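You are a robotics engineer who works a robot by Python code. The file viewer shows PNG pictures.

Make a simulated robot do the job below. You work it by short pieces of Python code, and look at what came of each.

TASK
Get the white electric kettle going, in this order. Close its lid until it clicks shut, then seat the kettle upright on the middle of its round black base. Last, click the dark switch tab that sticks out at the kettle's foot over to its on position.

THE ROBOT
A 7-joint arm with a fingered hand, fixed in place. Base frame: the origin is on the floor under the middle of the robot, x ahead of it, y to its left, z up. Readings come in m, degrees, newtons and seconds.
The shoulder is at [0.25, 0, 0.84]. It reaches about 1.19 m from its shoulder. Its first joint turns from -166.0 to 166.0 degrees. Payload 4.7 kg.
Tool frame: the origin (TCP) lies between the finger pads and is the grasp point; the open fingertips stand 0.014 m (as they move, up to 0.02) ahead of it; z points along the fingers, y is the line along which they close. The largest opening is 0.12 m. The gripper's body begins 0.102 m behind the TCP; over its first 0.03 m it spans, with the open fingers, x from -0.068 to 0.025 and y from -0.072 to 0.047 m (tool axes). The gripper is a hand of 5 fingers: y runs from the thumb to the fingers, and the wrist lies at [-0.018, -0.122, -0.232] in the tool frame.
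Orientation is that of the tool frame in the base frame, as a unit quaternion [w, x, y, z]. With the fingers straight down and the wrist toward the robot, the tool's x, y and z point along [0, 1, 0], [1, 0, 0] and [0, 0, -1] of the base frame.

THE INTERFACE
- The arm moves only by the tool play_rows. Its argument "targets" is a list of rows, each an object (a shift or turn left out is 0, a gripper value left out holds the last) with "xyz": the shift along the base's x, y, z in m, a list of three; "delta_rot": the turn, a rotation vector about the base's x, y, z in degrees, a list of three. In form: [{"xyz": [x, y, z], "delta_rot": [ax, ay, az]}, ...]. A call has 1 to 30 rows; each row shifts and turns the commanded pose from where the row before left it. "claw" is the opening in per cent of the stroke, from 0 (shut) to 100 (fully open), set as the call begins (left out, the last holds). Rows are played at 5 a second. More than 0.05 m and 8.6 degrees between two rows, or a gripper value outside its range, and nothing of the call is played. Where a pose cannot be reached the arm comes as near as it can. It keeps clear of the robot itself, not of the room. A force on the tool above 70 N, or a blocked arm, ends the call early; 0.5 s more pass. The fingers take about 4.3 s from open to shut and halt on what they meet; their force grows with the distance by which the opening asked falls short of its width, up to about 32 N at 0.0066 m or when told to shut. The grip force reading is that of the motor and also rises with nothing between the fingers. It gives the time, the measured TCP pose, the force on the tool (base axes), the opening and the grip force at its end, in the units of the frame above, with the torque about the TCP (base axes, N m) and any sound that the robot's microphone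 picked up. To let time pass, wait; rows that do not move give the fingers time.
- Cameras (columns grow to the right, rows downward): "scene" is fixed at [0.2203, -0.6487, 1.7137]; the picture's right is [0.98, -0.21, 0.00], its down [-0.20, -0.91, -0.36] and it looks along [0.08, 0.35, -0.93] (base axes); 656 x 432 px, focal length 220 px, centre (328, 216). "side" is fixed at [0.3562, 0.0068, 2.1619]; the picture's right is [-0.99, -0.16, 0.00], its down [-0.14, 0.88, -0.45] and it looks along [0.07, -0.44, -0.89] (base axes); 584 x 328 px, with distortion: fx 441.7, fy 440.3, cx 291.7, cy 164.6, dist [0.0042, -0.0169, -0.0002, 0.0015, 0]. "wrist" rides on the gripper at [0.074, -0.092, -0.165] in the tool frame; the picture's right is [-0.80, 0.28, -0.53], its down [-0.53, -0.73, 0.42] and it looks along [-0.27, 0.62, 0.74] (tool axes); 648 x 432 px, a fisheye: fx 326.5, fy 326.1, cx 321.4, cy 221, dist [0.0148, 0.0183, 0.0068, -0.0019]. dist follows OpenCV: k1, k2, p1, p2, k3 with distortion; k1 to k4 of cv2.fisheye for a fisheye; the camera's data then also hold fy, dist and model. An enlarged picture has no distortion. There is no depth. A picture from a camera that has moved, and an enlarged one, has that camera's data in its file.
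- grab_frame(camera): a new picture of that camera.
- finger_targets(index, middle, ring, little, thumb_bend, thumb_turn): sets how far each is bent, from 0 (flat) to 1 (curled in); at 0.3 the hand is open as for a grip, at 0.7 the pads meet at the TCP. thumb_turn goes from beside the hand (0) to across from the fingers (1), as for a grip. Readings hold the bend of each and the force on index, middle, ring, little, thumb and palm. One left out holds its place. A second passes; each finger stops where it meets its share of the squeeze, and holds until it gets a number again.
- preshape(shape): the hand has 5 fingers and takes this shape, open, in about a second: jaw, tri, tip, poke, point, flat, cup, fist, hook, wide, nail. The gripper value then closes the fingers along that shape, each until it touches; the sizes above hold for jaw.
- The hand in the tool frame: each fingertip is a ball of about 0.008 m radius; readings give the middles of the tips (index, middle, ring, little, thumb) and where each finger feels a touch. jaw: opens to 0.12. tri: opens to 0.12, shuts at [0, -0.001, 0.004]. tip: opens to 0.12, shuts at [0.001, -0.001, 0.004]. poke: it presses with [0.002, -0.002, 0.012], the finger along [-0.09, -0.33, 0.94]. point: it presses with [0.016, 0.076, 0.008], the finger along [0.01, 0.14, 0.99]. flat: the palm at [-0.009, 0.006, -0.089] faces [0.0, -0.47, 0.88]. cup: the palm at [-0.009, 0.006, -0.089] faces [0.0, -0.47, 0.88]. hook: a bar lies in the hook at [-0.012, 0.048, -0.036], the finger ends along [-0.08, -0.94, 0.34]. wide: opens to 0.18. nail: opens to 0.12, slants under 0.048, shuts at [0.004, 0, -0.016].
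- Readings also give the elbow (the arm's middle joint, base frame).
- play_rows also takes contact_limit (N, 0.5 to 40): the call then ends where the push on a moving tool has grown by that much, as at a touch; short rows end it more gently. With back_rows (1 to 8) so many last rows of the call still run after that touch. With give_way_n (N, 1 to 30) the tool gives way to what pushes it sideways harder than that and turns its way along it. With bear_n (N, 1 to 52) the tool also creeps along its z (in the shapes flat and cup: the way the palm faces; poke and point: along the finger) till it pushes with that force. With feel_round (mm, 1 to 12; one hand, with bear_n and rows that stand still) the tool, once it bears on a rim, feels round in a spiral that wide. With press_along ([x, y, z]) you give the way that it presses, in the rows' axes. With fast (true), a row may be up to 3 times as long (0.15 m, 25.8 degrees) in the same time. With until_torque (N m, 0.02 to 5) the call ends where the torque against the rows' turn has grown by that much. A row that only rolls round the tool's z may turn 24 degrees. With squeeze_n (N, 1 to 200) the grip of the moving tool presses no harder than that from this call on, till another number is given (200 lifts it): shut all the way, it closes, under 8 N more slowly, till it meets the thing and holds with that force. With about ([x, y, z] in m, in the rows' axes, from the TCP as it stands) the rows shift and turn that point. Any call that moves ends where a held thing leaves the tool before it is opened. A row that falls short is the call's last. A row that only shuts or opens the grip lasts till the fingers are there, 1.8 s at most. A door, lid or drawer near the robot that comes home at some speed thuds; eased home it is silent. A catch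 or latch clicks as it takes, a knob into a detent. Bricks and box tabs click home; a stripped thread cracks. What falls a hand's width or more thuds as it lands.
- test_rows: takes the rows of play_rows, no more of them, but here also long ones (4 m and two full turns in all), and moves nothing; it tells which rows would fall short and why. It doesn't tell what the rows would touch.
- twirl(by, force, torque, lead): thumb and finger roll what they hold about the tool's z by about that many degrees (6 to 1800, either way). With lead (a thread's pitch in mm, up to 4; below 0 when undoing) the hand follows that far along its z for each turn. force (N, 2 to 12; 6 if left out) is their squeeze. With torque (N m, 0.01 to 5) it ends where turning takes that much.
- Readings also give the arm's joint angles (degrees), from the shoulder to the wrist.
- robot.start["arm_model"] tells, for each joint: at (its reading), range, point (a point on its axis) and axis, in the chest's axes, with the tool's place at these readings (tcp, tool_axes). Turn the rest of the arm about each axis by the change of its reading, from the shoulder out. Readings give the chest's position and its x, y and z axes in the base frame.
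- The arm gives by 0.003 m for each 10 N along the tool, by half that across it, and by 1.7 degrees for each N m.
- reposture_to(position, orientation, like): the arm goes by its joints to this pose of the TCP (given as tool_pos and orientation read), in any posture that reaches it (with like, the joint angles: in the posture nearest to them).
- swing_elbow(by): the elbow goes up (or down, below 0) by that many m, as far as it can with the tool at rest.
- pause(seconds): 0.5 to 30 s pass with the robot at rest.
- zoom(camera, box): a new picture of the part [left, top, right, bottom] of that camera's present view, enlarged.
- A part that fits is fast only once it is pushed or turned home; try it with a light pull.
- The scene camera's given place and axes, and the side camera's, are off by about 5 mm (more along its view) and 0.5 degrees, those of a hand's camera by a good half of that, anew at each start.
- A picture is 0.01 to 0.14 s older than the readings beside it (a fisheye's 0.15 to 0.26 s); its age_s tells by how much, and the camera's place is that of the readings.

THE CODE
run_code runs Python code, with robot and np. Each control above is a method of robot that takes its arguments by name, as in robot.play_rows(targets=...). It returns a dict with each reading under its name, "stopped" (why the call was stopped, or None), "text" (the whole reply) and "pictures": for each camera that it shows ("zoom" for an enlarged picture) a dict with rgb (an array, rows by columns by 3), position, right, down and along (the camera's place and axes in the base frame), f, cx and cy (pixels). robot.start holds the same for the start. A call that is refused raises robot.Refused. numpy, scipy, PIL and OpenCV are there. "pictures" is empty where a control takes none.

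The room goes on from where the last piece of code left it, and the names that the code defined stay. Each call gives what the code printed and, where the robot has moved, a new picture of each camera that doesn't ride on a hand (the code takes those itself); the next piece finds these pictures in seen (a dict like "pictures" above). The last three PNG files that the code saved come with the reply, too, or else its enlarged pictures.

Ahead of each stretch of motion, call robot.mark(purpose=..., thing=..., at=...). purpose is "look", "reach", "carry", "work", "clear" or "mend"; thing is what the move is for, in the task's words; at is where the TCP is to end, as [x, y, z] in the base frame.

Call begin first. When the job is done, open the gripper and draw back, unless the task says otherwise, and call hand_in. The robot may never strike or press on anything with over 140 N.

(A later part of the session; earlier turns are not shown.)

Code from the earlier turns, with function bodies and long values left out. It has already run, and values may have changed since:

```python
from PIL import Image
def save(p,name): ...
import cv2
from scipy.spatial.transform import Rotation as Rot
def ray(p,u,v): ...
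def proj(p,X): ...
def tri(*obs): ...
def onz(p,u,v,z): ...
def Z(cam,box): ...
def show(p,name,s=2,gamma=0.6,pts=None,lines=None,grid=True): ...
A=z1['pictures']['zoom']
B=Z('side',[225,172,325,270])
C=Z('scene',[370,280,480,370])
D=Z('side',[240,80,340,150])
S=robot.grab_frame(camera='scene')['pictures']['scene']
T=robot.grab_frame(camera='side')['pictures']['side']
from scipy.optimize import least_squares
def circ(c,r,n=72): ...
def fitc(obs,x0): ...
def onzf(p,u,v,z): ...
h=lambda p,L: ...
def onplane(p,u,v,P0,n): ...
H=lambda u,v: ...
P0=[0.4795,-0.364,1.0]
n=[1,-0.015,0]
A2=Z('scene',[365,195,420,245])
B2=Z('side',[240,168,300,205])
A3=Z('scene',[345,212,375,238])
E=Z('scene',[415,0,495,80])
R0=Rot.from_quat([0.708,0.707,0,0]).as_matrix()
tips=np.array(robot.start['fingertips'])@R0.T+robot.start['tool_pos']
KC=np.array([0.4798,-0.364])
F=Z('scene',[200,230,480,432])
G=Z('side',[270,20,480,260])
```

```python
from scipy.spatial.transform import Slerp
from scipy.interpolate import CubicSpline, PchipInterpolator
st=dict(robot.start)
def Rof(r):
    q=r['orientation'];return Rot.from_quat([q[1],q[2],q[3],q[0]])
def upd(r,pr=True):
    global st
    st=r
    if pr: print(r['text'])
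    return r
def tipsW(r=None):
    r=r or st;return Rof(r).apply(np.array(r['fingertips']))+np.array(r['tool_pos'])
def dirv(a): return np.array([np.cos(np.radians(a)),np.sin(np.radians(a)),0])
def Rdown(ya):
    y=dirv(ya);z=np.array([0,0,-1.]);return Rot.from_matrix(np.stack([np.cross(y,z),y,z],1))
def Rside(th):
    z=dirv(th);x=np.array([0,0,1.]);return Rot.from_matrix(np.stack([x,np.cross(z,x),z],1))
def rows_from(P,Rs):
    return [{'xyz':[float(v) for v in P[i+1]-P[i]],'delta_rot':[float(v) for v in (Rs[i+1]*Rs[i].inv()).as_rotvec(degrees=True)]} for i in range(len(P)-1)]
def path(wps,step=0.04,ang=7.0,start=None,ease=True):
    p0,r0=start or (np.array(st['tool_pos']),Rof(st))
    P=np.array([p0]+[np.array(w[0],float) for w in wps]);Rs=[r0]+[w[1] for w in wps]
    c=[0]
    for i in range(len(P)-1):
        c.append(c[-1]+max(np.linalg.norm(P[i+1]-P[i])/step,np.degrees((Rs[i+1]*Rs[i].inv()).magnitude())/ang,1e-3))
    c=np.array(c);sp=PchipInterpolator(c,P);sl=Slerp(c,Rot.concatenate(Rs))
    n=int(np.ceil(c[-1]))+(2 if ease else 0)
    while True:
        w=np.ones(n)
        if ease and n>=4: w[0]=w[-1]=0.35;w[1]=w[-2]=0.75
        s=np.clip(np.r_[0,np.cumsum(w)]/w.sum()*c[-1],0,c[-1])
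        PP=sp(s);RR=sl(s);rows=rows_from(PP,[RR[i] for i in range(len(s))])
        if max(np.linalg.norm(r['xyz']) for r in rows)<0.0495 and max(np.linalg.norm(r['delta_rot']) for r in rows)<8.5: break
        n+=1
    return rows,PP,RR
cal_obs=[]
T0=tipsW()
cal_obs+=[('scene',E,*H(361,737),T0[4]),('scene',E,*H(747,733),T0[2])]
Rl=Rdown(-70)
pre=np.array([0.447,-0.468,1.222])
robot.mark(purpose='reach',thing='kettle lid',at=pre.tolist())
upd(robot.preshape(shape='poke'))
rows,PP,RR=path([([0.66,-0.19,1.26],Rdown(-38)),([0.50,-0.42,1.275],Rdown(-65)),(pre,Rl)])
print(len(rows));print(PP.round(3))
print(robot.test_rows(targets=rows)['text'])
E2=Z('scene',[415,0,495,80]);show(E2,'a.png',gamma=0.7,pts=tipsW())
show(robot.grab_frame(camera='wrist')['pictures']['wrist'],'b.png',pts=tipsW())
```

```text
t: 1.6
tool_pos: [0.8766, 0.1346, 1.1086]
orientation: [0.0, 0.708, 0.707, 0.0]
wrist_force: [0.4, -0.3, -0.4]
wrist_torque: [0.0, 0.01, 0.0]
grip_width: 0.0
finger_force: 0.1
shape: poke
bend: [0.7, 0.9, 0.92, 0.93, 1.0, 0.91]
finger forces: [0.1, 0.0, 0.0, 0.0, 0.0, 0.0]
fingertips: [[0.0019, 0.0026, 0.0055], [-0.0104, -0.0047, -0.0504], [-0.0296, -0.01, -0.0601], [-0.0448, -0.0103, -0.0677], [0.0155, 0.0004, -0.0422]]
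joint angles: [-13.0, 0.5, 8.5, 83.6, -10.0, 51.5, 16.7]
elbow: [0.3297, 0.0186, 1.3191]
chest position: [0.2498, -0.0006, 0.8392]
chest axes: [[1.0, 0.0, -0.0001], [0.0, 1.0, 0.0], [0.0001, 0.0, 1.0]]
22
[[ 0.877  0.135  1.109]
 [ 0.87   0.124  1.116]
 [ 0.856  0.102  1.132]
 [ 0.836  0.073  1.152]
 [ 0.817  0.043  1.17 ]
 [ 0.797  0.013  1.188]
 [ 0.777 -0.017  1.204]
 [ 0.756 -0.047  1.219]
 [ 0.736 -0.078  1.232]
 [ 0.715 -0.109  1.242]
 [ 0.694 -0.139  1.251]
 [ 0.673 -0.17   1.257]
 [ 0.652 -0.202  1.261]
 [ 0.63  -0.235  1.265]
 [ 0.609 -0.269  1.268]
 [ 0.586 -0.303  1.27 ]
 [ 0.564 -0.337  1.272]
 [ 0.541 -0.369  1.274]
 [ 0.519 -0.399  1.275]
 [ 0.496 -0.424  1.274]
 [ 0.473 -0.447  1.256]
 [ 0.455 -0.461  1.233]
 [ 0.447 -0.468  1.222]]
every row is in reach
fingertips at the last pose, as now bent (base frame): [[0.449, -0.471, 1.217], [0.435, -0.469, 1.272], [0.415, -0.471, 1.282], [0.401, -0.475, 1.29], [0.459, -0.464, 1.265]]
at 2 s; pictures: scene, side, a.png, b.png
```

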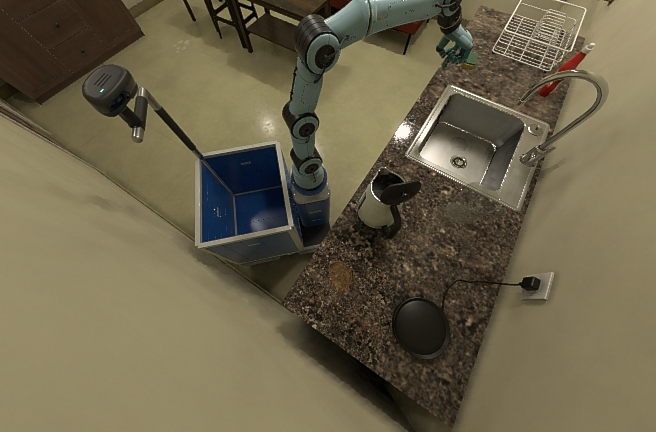

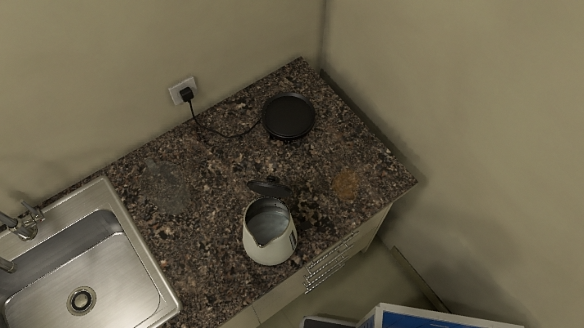

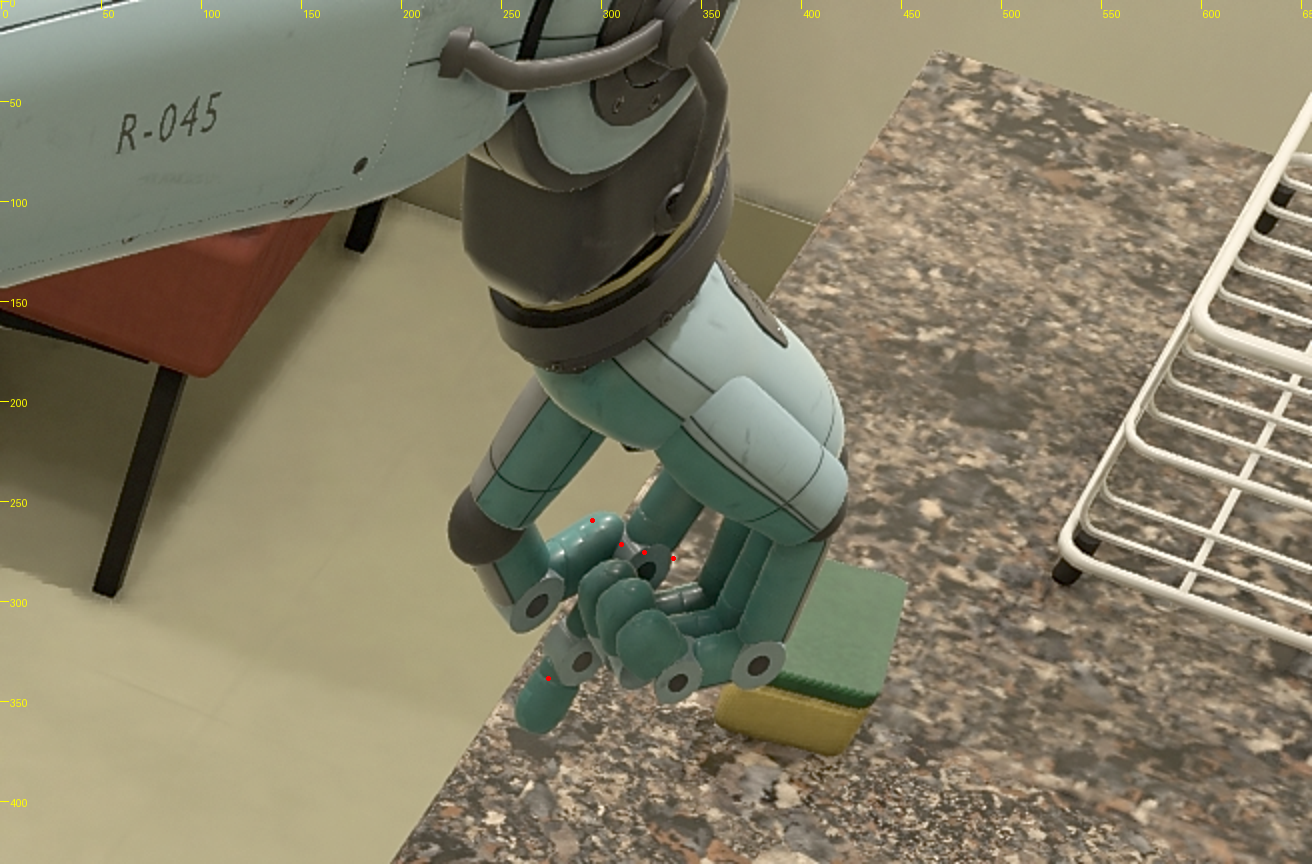

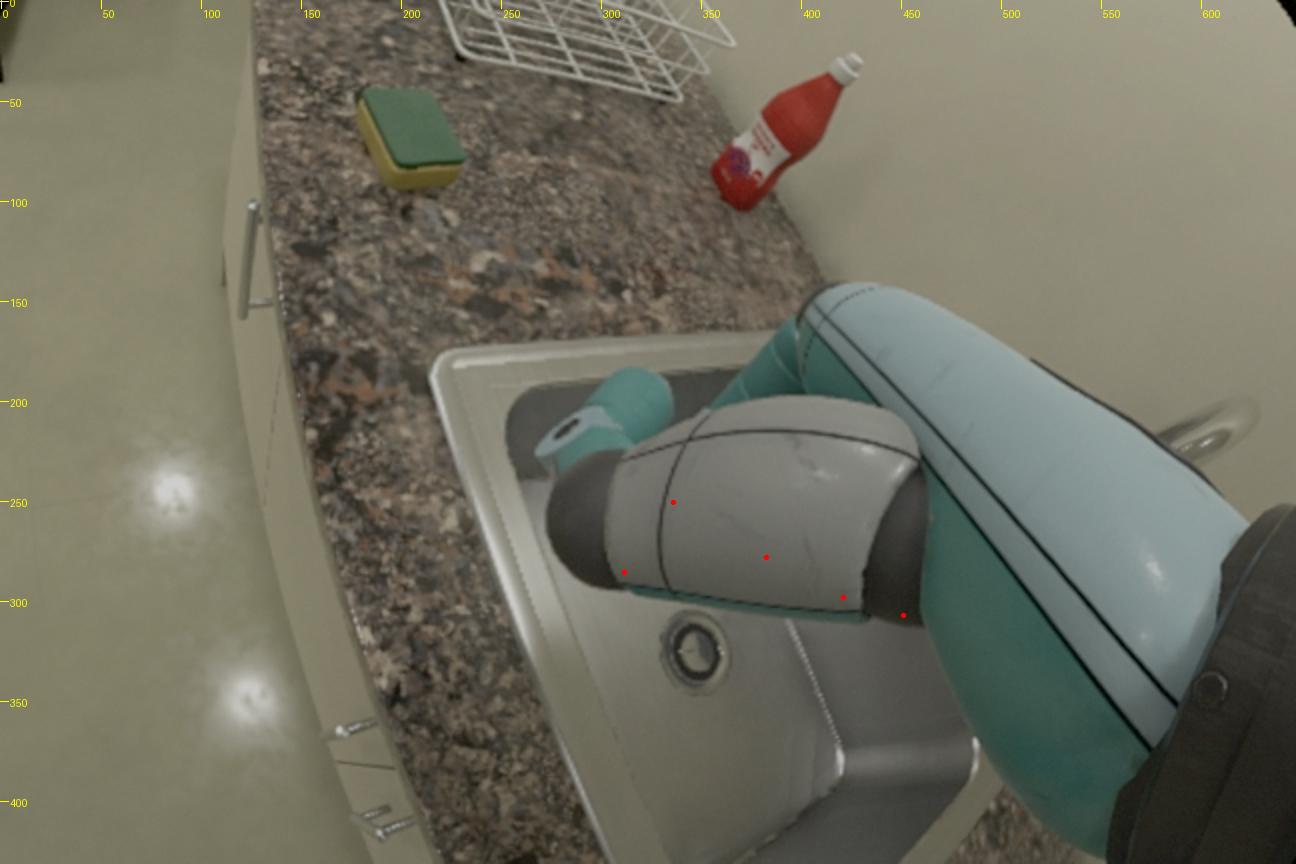

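```python
cal_obs+=[('scene',E2,*H(539,711),tipsW()[0])]
upd(robot.play_rows(targets=rows))
def Zat(cam,X,half):
    p=S if cam=='scene' else T
    u,v=proj(p,X)[0];asp=p['rgb'].shape[1]/p['rgb'].shape[0]
    W,Hh=p['rgb'].shape[1],p['rgb'].shape[0]
    return Z(cam,[int(max(0,u-half*asp)),int(max(0,v-half)),int(min(W,u+half*asp)),int(min(Hh,v+half))])
T1=tipsW()
E3=Zat('scene',T1[0],40);F3=Zat('side',T1[0],50);W3=robot.grab_frame(camera='wrist')['pictures']['wrist']
show(E3,'a.png',pts=T1);show(F3,'b.png',pts=T1)
show(W3,'c.png',lines=[circ([.4796,-.3645,1.0996],.0594),circ([.48,-.3633,.9038],.0767),circ([.4959,-.7875,.9334],.0895),circ([.496,-.7877,.9272],.0783)],pts=[[.4801,-.2847,1.1003],[.4366,-.4083,1.2112],[.5153,-.4111,1.2093]])
```

```text
t: 6.7
tool_pos: [0.4465, -0.4686, 1.2226]
orientation: [0.001, 0.984, 0.177, 0.002]
wrist_force: [0.2, -0.1, 0.8]
wrist_torque: [0.02, 0.0, 0.0]
grip_width: 0.0
finger_force: 0.2
shape: poke
bend: [0.71, 0.93, 0.95, 0.96, 1.0, 1.0]
finger forces: [0.0, 0.0, 0.0, 0.0, 0.0, 0.0]
fingertips: [[0.003, 0.0, 0.0038], [-0.011, -0.0048, -0.0563], [-0.0311, -0.008, -0.0657], [-0.0441, -0.0105, -0.0741], [0.0074, -0.0034, -0.0493]]
joint angles: [69.4, -11.1, 4.8, 84.8, 0.0, 64.4, 0.3]
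elbow: [0.2395, 0.03, 1.326]
joints allow a turn about the tool's z of: [90.0, -100.0]
chest position: [0.2498, -0.0006, 0.8392]
chest axes: [[1.0, 0.0, -0.0001], [0.0, 1.0, 0.0001], [0.0001, -0.0001, 1.0]]
at 7 s; pictures: scene, side, a.png, b.png, c.png
```

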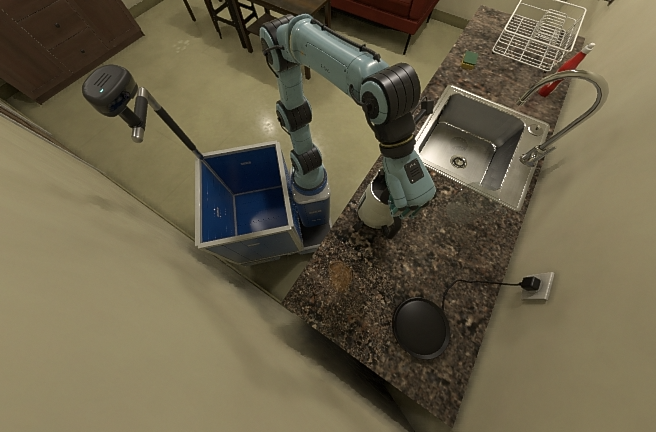

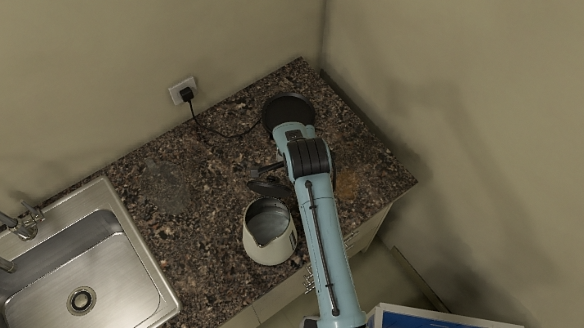

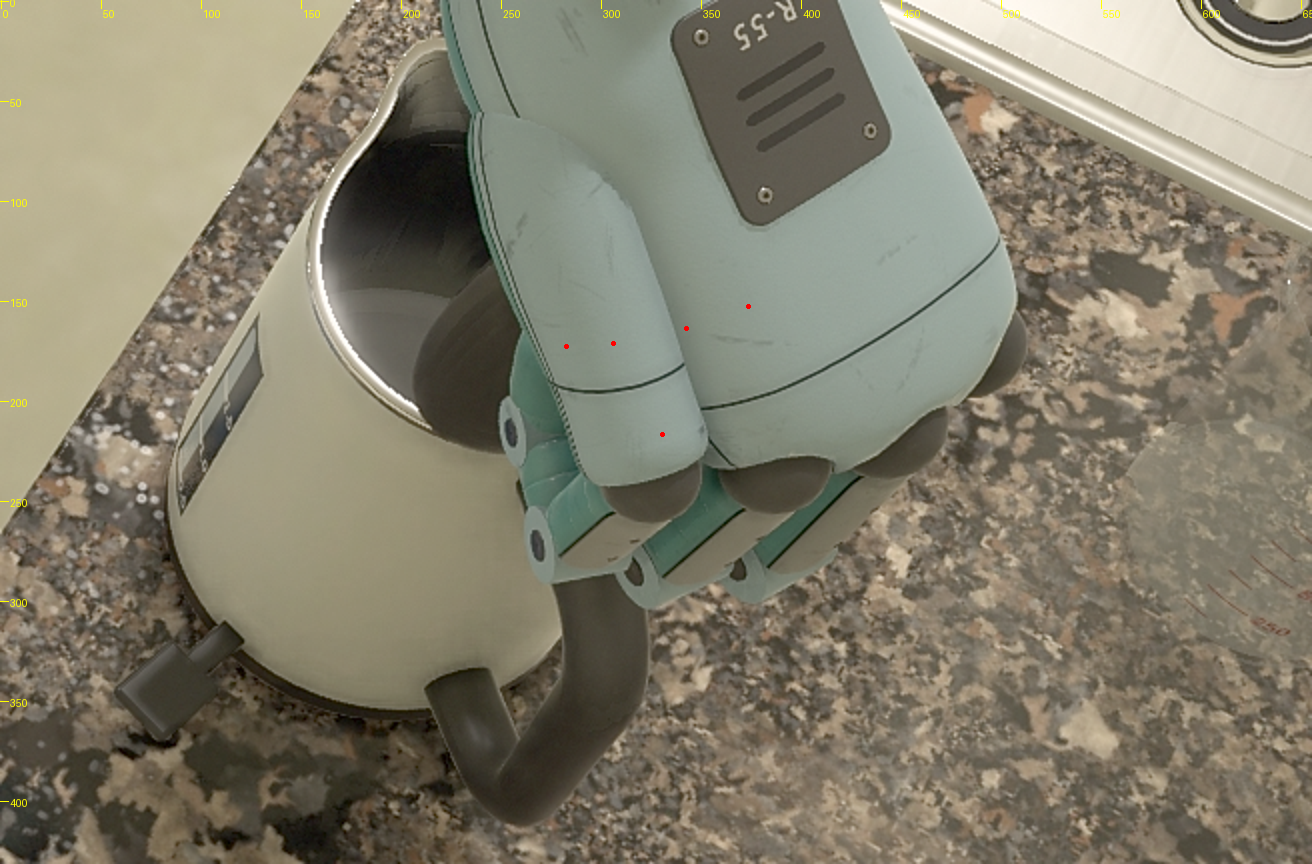

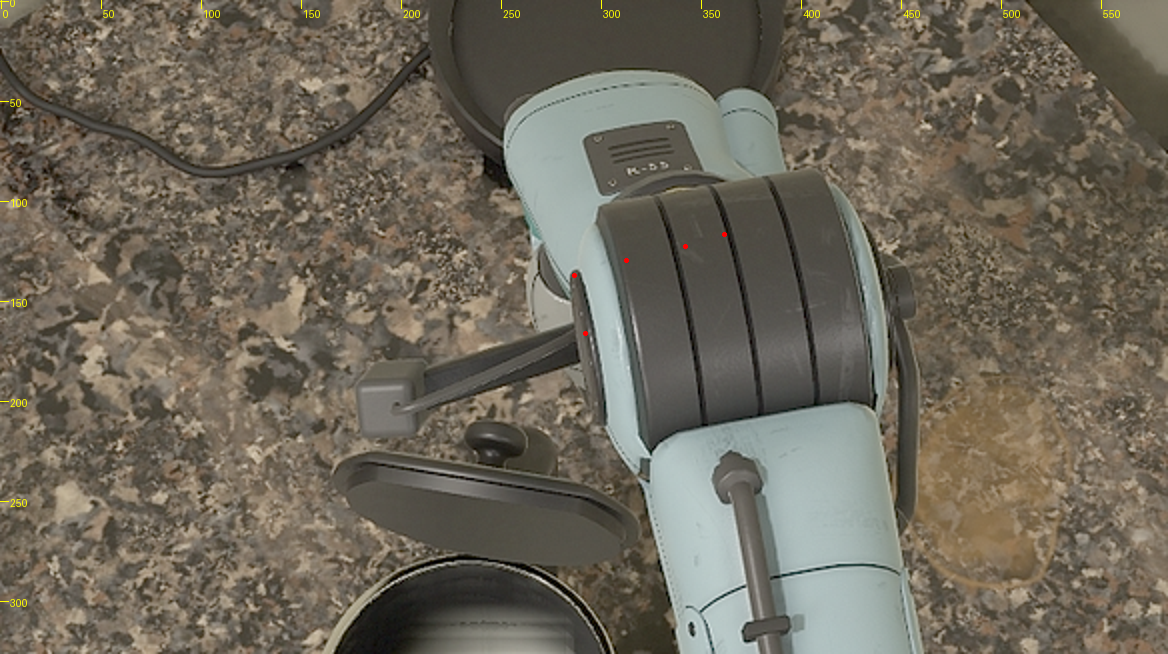

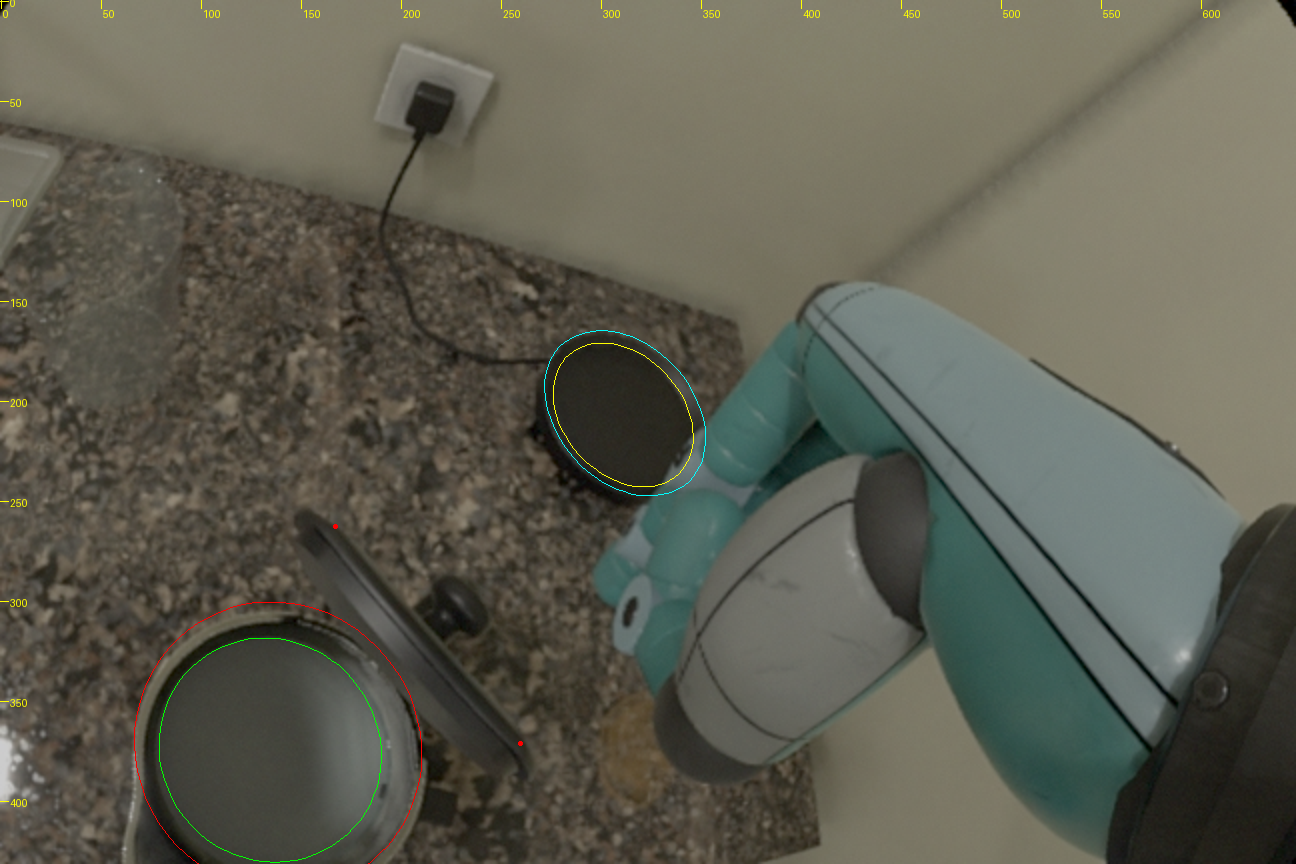

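```python
J1=Z('scene',[425,180,505,240]);J2=Z('side',[125,145,205,225])
show(J1,'a.png',gamma=0.7);show(J2,'b.png',gamma=0.7)
# rectified views on the counter plane
def rect(p,x0,x1,y0,y1,z,res=0.001):
    xs=np.arange(x0,x1,res);ys=np.arange(y1,y0,-res)
    X,Y=np.meshgrid(xs,ys);P=np.stack([X.ravel(),Y.ravel(),np.full(X.size,z)],1)
    uv=proj(p,P).astype(np.float32)
    return cv2.remap(p['rgb'],uv[:,0].reshape(X.shape),uv[:,1].reshape(X.shape),cv2.INTER_LINEAR)
ims=[rect(p,0.15,0.4,-0.7,-0.45,0.906,0.0006) for p in (F,G,W3)]
Image.fromarray((255*(np.hstack(ims)/255.)**0.7).astype(np.uint8)).save('c.png')
```

```text
at 7 s; pictures: a.png, b.png, c.png
```

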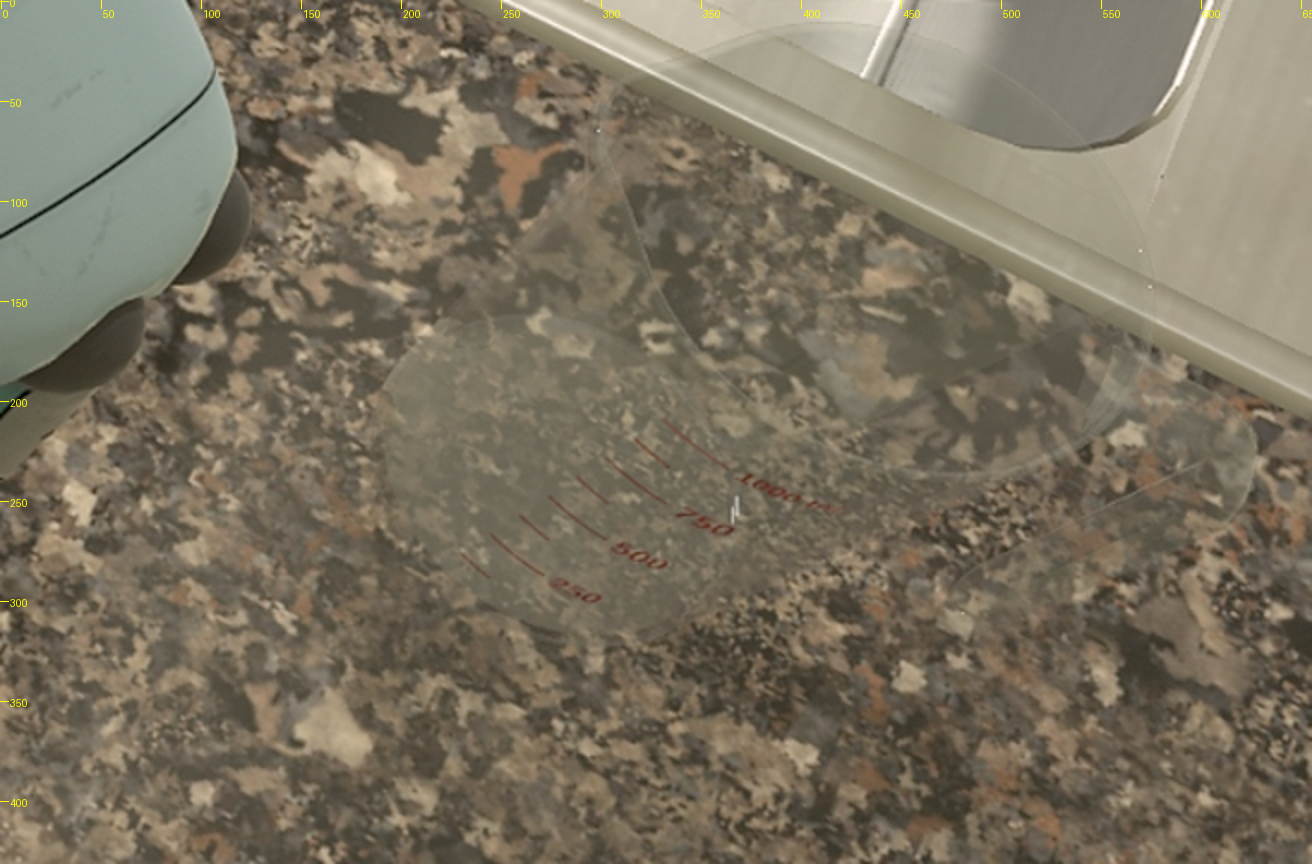

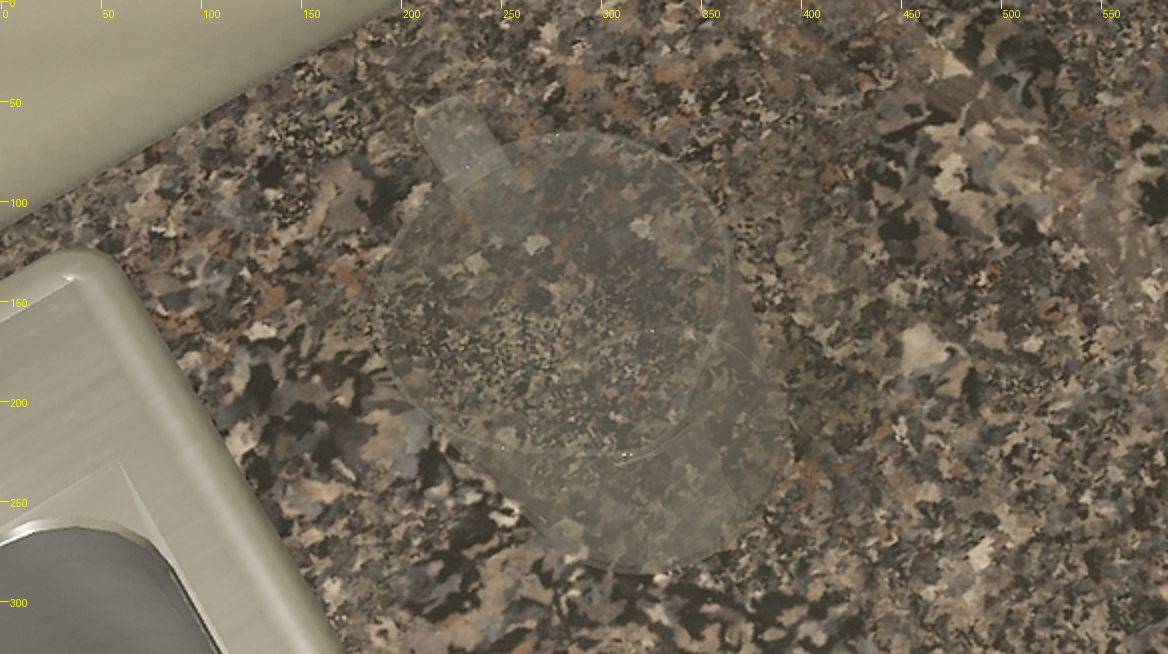

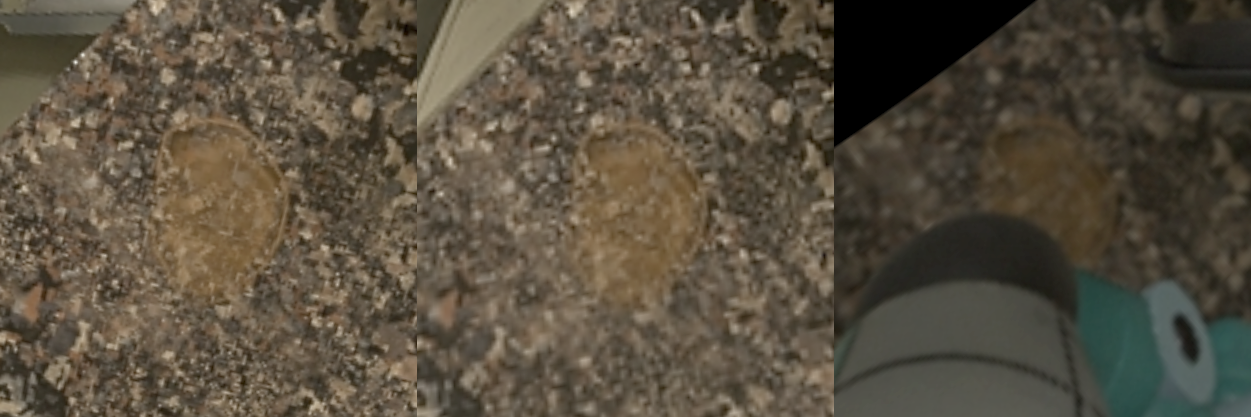

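```python
print('jug rim',fitc(h(J1,[(700,352),(950,475),(1155,310),(1050,112),(840,22)])+h(J2,[(580,131),(733,265),(378,320),(480,442)]),[.78,-.48,1.05,.07]))
W0=robot.start['pictures']['wrist']
def wtag(p,r):
    p=dict(p);p['Rt']=Rof(r);return p
W0=wtag(W0,robot.start);W3=wtag(W3,st)
SA=Z('scene',[400,20,560,130]);SB=Z('scene',[380,130,560,300]);TB=Z('side',[80,90,280,328])
def matches(pa,pb,box,z=0.906,res=0.0015,half=18,srch=14,stepn=22,thr=0.62):
    a=cv2.cvtColor(rect(pa,*box,z,res),cv2.COLOR_RGB2GRAY).astype(np.float32);b=cv2.cvtColor(rect(pb,*box,z,res),cv2.COLOR_RGB2GRAY).astype(np.float32)
    va=a>0;vb=b>0
    f=lambda i:cv2.GaussianBlur(i,(0,0),1.3)-cv2.GaussianBlur(i,(0,0),7)
    a=f(a);b=f(b);out=[]
    m=half+srch
    for i in range(m,a.shape[0]-m,stepn):
        for j in range(m,a.shape[1]-m,stepn):
            if not va[i-half:i+half+1,j-half:j+half+1].all() or not vb[i-m:i+m+1,j-m:j+m+1].all(): continue
            t=a[i-half:i+half+1,j-half:j+half+1]
            if np.median(np.abs(t))<3: continue
            c=cv2.matchTemplate(b[i-m:i+m+1,j-m:j+m+1],t,cv2.TM_CCOEFF_NORMED)
            k,l=np.unravel_index(c.argmax(),c.shape)
            if c.max()<thr or k in(0,2*srch) or l in (0,2*srch): continue
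            c2=c.copy();c2[max(0,k-4):k+5,max(0,l-4):l+5]=-1
            if c2.max()>c.max()-0.25: continue
            dk=0.5*(c[k-1,l]-c[k+1,l])/(c[k-1,l]-2*c[k,l]+c[k+1,l]);dl=0.5*(c[k,l-1]-c[k,l+1])/(c[k,l-1]-2*c[k,l]+c[k,l+1])
            Xa=np.array([box[0]+j*res,box[3]-i*res,z]);Xb=np.array([box[0]+(j+l-srch+dl)*res,box[3]-(i+k-srch+dk)*res,z])
            out.append((proj(pa,Xa)[0],proj(pb,Xb)[0]))
    return np.array(out)
pairs=[]
def addpair(ca,pa,cb,pb,box):
    m=matches(pa,pb,box);print(ca,cb,len(m))
    if len(m): pairs.append((ca,pa,cb,pb,m))
bx=(0.05,1.05,-1.05,-0.1)
addpair('scene',F,'side',G,bx);addpair('scene',SB,'side',TB,bx);addpair('scene',F,'wrist',W3,bx);addpair('scene',SB,'wrist',W3,bx);addpair('side',TB,'wrist',W3,bx)
addpair('scene',SA,'wrist',W0,(0.9,1.6,-0.2,0.6))
tipobs=list(cal_obs)+[('wrist',W0,277,402,T0[4]),('wrist',W3,*H(617,578),T1[0])]
def corr(p,cam,x=None):
    x=CAL if x is None else x
    i={'scene':0,'side':6,'wrist':12}[cam];t=x[i:i+3];r=x[i+3:i+6]
    if cam=='wrist': t=p['Rt'].apply(t);r=p['Rt'].apply(r)
    Rr=Rot.from_rotvec(r);q=dict(p);q['position']=np.array(p['position'])+t
    for k in('right','down','along'): q[k]=Rr.apply(np.array(p[k]))
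    return q
def camdirs(p,uv):
    M=np.stack([p['right'],p['down'],p['along']]);return np.array([np.linalg.solve(M.T,ray(p,*q)[1]) for q in uv])
def calibrate():
    pre_=[(ca,pa,cb,pb,camdirs(pa,m[:,0]),camdirs(pb,m[:,1])) for ca,pa,cb,pb,m in pairs]
    def hit(p,d,z):
        D=d@np.stack([p['right'],p['down'],p['along']]);o=p['position'];return o+D*((z-o[2])/D[:,2])[:,None]
    def res(x,v=False):
        o=[]
        for ca,pa,cb,pb,da,db in pre_:
            e=(hit(corr(pa,ca,x),da,x[18])-hit(corr(pb,cb,x),db,x[18]))[:,:2]
            if v: print(ca,cb,np.median(e,0).round(4),np.median(np.abs(e)).round(4))
            o+=list(e.ravel()/0.002)
        for c,p,u,vv,X in tipobs:
            oo,d=ray(corr(p,c,x),u,vv);e=(X-oo)-d*((X-oo)@d);o+=list(e/0.0012)
            if v: print('tip',c,e.round(4))
        for i,s in((0,1),(6,1),(12,.6)):
            o+=list(x[i:i+3]/(0.004*s))+list(x[i+3:i+6]/np.radians(0.4*s))
        return np.array(o)
    s=least_squares(res,np.r_[np.zeros(18),0.906],loss='soft_l1',f_scale=1.5,x_scale=0.005);res(s.x,True)
    print(s.x.round(4));return s.x
CAL=calibrate()
def remeasure():
    a,b,c,d=corr(A,'scene'),corr(B,'side'),corr(C,'scene'),corr(D,'side');w=corr(W3,'wrist')
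    print('base outer',fitc(h(c,[(590,166),(898,510),(675,766),(354,415),(830,300),(480,692)])+h(d,[(568,113),(315,320),(822,320),(570,540)]),[.5,-.8,.92,.09]))
    print('base inner',fitc(h(c,[(585,199),(855,490),(655,722),(385,425),(540,692),(780,300)])+h(d,[(568,148),(348,330),(790,330),(570,521)]),[.5,-.8,.92,.08]))
    print('kettle rim',fitc(h(a,[(467,320),(490,385),(560,452),(480,245),(800,250),(750,195)])+h(b,[(376,300),(689,295),(540,159),(410,215),(660,215),(655,385),(395,375)]),[.48,-.36,1.1,.06]))
    print('kettle foot',fitc(h(a,[(450,696),(520,714),(570,716),(360,608),(343,550)])+h(b,[(550,630),(450,600),(640,604),(410,558)]),[.48,-.36,.9,.08]))
    print('knob',tri((a,*H(796,398)),(b,*H(560,40)),(w,*H(461,604))))
    print('spout',tri((a,*H(583,113)),(b,*H(495,504))))
    print('lid L',tri((a,*H(655,289)),(b,*H(660,95))),'R',tri((a,*H(925,247)),(b,*H(440,55))))
    for n,u,v in [('tab c1',(296,690),(831,368)),('tab c2',(338,735),(808,320)),('tab c3',(345,646),(775,390)),('tab c4',(388,688),(752,342))]:
        print(n,tri((a,*H(*u)),(b,*H(*v))))
remeasure()
```

```text
jug rim (array([ 0.7933, -0.4404,  1.0495,  0.0589]), np.float64(0.0026))
scene side 205
scene side 119
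scene wrist 112
scene wrist 125
side wrist 142
scene wrist 148
scene side [0.     0.0001] 0.0001
scene side [ 0. -0.] 0.0002
scene wrist [-0.      0.0001] 0.0001
scene wrist [-0.     -0.0001] 0.0002
side wrist [0.     0.0001] 0.0001
scene wrist [-0.  0.] 0.0002
tip scene [ 0.0014 -0.0006  0.0005]
tip scene [-0.0001  0.0005  0.0005]
tip scene [-0.0006  0.0005  0.0001]
tip wrist [ 0.0032  0.0008 -0.    ]
tip wrist [-0.0014 -0.0003  0.0005]
[-1.500e-03 -7.200e-03  9.300e-03  7.700e-03  2.400e-03  8.000e-04
 -0.000e+00  1.100e-03  1.800e-03  5.000e-04  3.000e-03  6.000e-04
  1.500e-03  9.000e-04 -3.600e-03  1.200e-03 -6.000e-04  1.300e-03
  9.093e-01]
base outer (array([ 0.4951, -0.7892,  0.9305,  0.0903]), np.float64(0.001))
base inner (array([ 0.4951, -0.7894,  0.9241,  0.0791]), np.float64(0.0016))
kettle rim (array([ 0.4771, -0.362 ,  1.1053,  0.0591]), np.float64(0.0016))
kettle foot (array([ 0.4778, -0.361 ,  0.9018,  0.0756]), np.float64(0.0011))
knob (array([ 0.4768, -0.4354,  1.1848]), [0.0007, 0.0009, 0.0004])
spout (array([ 0.4782, -0.2826,  1.1051]), [0.0029, 0.0029])
lid L (array([ 0.4356, -0.407 ,  1.2135]), [0.0016, 0.0016]) R (array([ 0.5145, -0.4099,  1.212 ]), [0.0006, 0.0006])
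tab c1 (array([ 0.3622, -0.4123,  0.9328]), [0.0007, 0.0007])
tab c2 (array([ 0.3747, -0.4333,  0.9303]), [0.0001, 0.0001])
tab c3 (array([ 0.3853, -0.3985,  0.933 ]), [0.0012, 0.0012])
tab c4 (array([ 0.3981, -0.4189,  0.9317]), [0.0007, 0.0007])
at 7 s; pictures: 028_zoom.png, 029_zoom.png, 030_zoom.png
```

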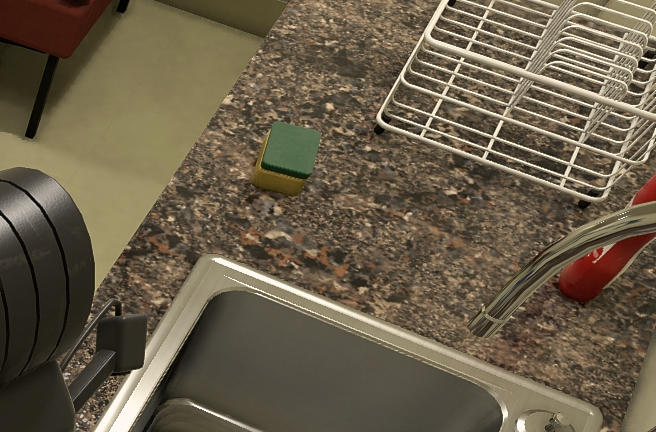

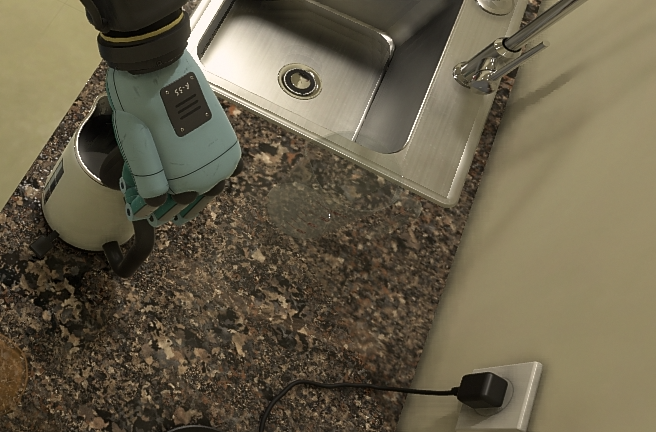

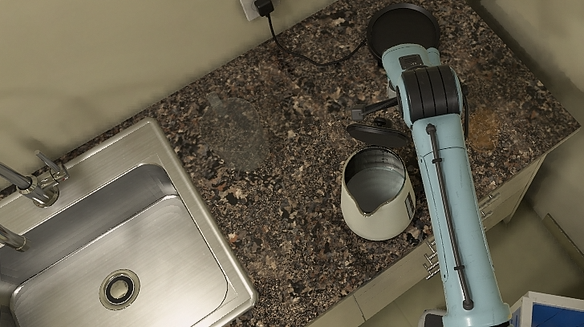

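```python
KC=np.array([0.4775,-0.3617]);HG=np.array([0.447,-0.424,1.108])
tipoff=Rl.apply([0.003,0,0.0038])
def lidpt(al,rho=0.091,n=0.016):
    a=np.radians(al);return HG+np.array([0,rho*np.cos(a)-n*np.sin(a),rho*np.sin(a)+n*np.cos(a)])-tipoff
wps=[(lidpt(a),Rl) for a in (92,82,72,62,52)]
rows,PP,RR=path(wps,step=0.010,ease=False)
robot.mark(purpose='work',thing='kettle lid',at=lidpt(0).tolist())
upd(robot.play_rows(targets=rows,contact_limit=3.5))
def WR():
    return corr(wtag(robot.grab_frame(camera='wrist')['pictures']['wrist'],st),'wrist')
def ZC(cam,X,half): return corr(Zat(cam,X,half),cam)
klines=[circ([*KC,1.104],.0591),circ([*KC,.909],.0756)]
w=WR();show(w,'a.png',lines=klines,pts=tipsW())
show(ZC('scene',[*KC,1.05],40),'b.png',lines=klines,pts=tipsW())
```

```text
t: 11.1
tool_pos: [0.4436, -0.3827, 1.1926]
orientation: [0.0, 0.985, 0.172, -0.003]
wrist_force: [-0.7, 0.4, -0.4]
wrist_torque: [0.01, -0.04, 0.0]
grip_width: 0.0
finger_force: 0.0
shape: poke
bend: [0.71, 0.93, 0.95, 0.96, 1.0, 1.0]
finger forces: [0.0, 0.0, 0.1, 0.0, 0.1, 0.1]
fingertips: [[0.003, 0.0, 0.0038], [-0.011, -0.0048, -0.0563], [-0.0311, -0.008, -0.0657], [-0.0441, -0.0105, -0.0741], [0.0074, -0.0034, -0.0493]]
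joint angles: [63.5, -21.9, 6.5, 96.0, -4.8, 62.8, 7.3]
elbow: [0.1965, 0.1032, 1.3142]
joints allow a turn about the tool's z of: [100.0, -110.0]
chest position: [0.2498, -0.0006, 0.8392]
chest axes: [[1.0, 0.0, -0.0001], [0.0, 1.0, 0.0], [0.0001, 0.0, 1.0]]
heard: click
at 11 s; pictures: scene, side, a.png, b.png
```

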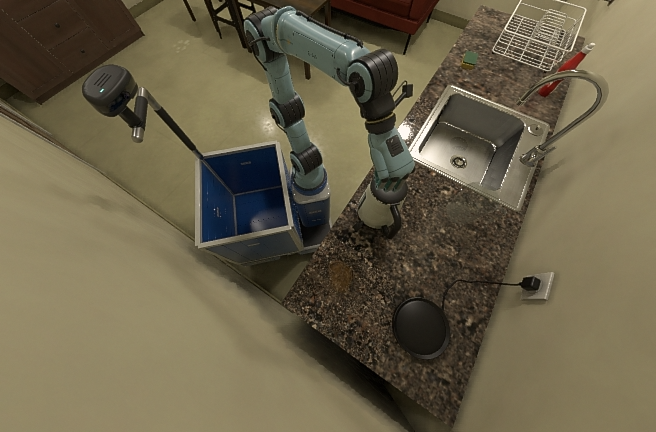

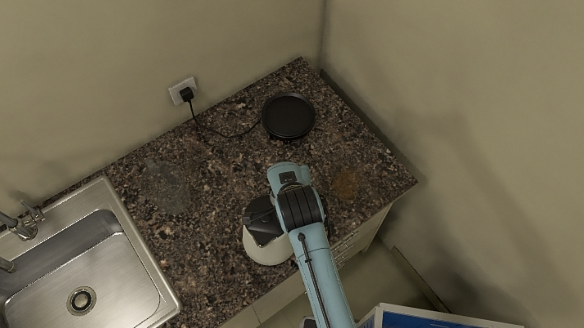

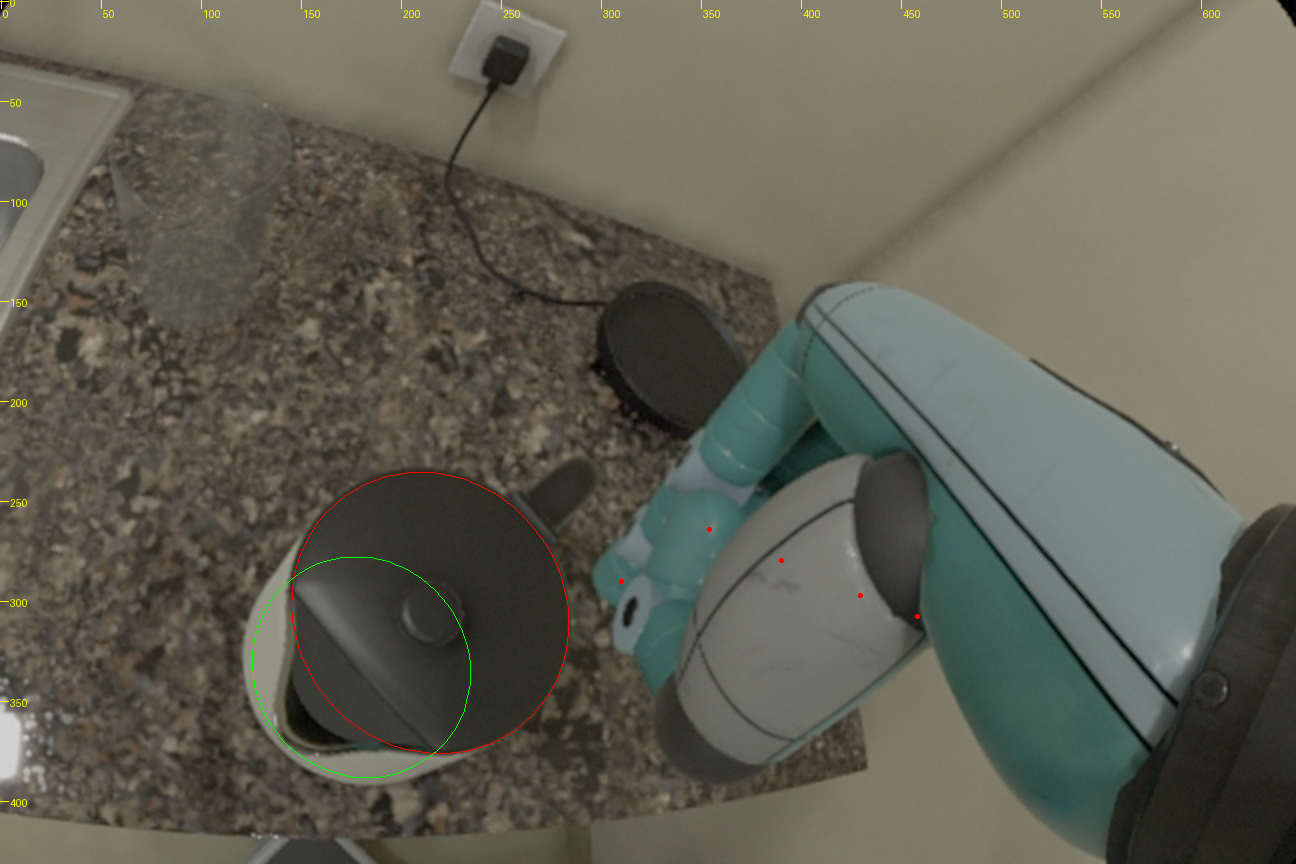

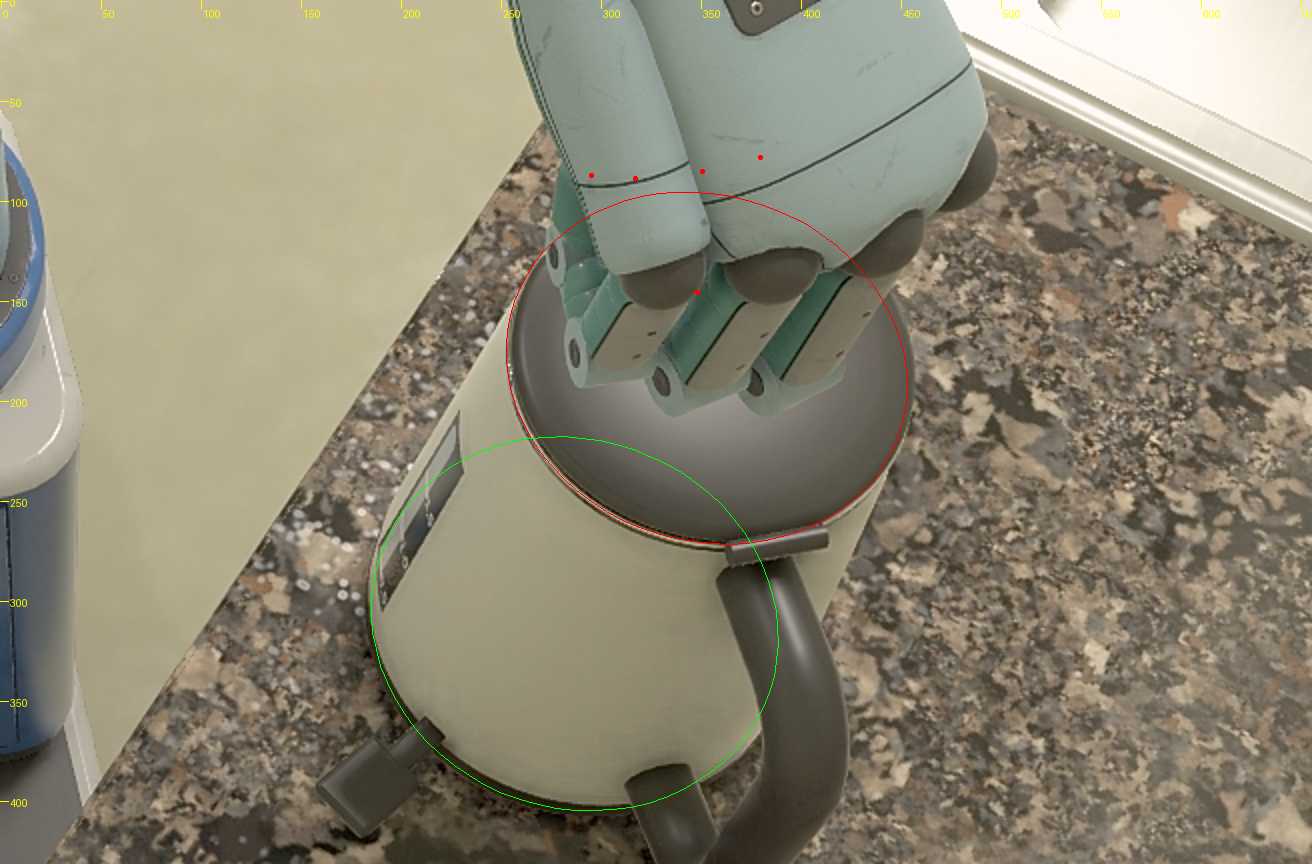

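```python
W4=w
b=ZC('side',[*KC,1.11],27);show(b,'a.png',gamma=0.5,lines=klines[:1])
a=ZC('scene',[0.46,-0.39,1.10],20);show(a,'b.png',gamma=0.5)
im=Image.fromarray((255*(W4['rgb']/255.)**0.5).astype(np.uint8)).crop((110,220,310,400)).resize((1000,900),Image.BICUBIC);im.save('c.png')
```

```text
at 11 s; pictures: a.png, b.png, c.png
```

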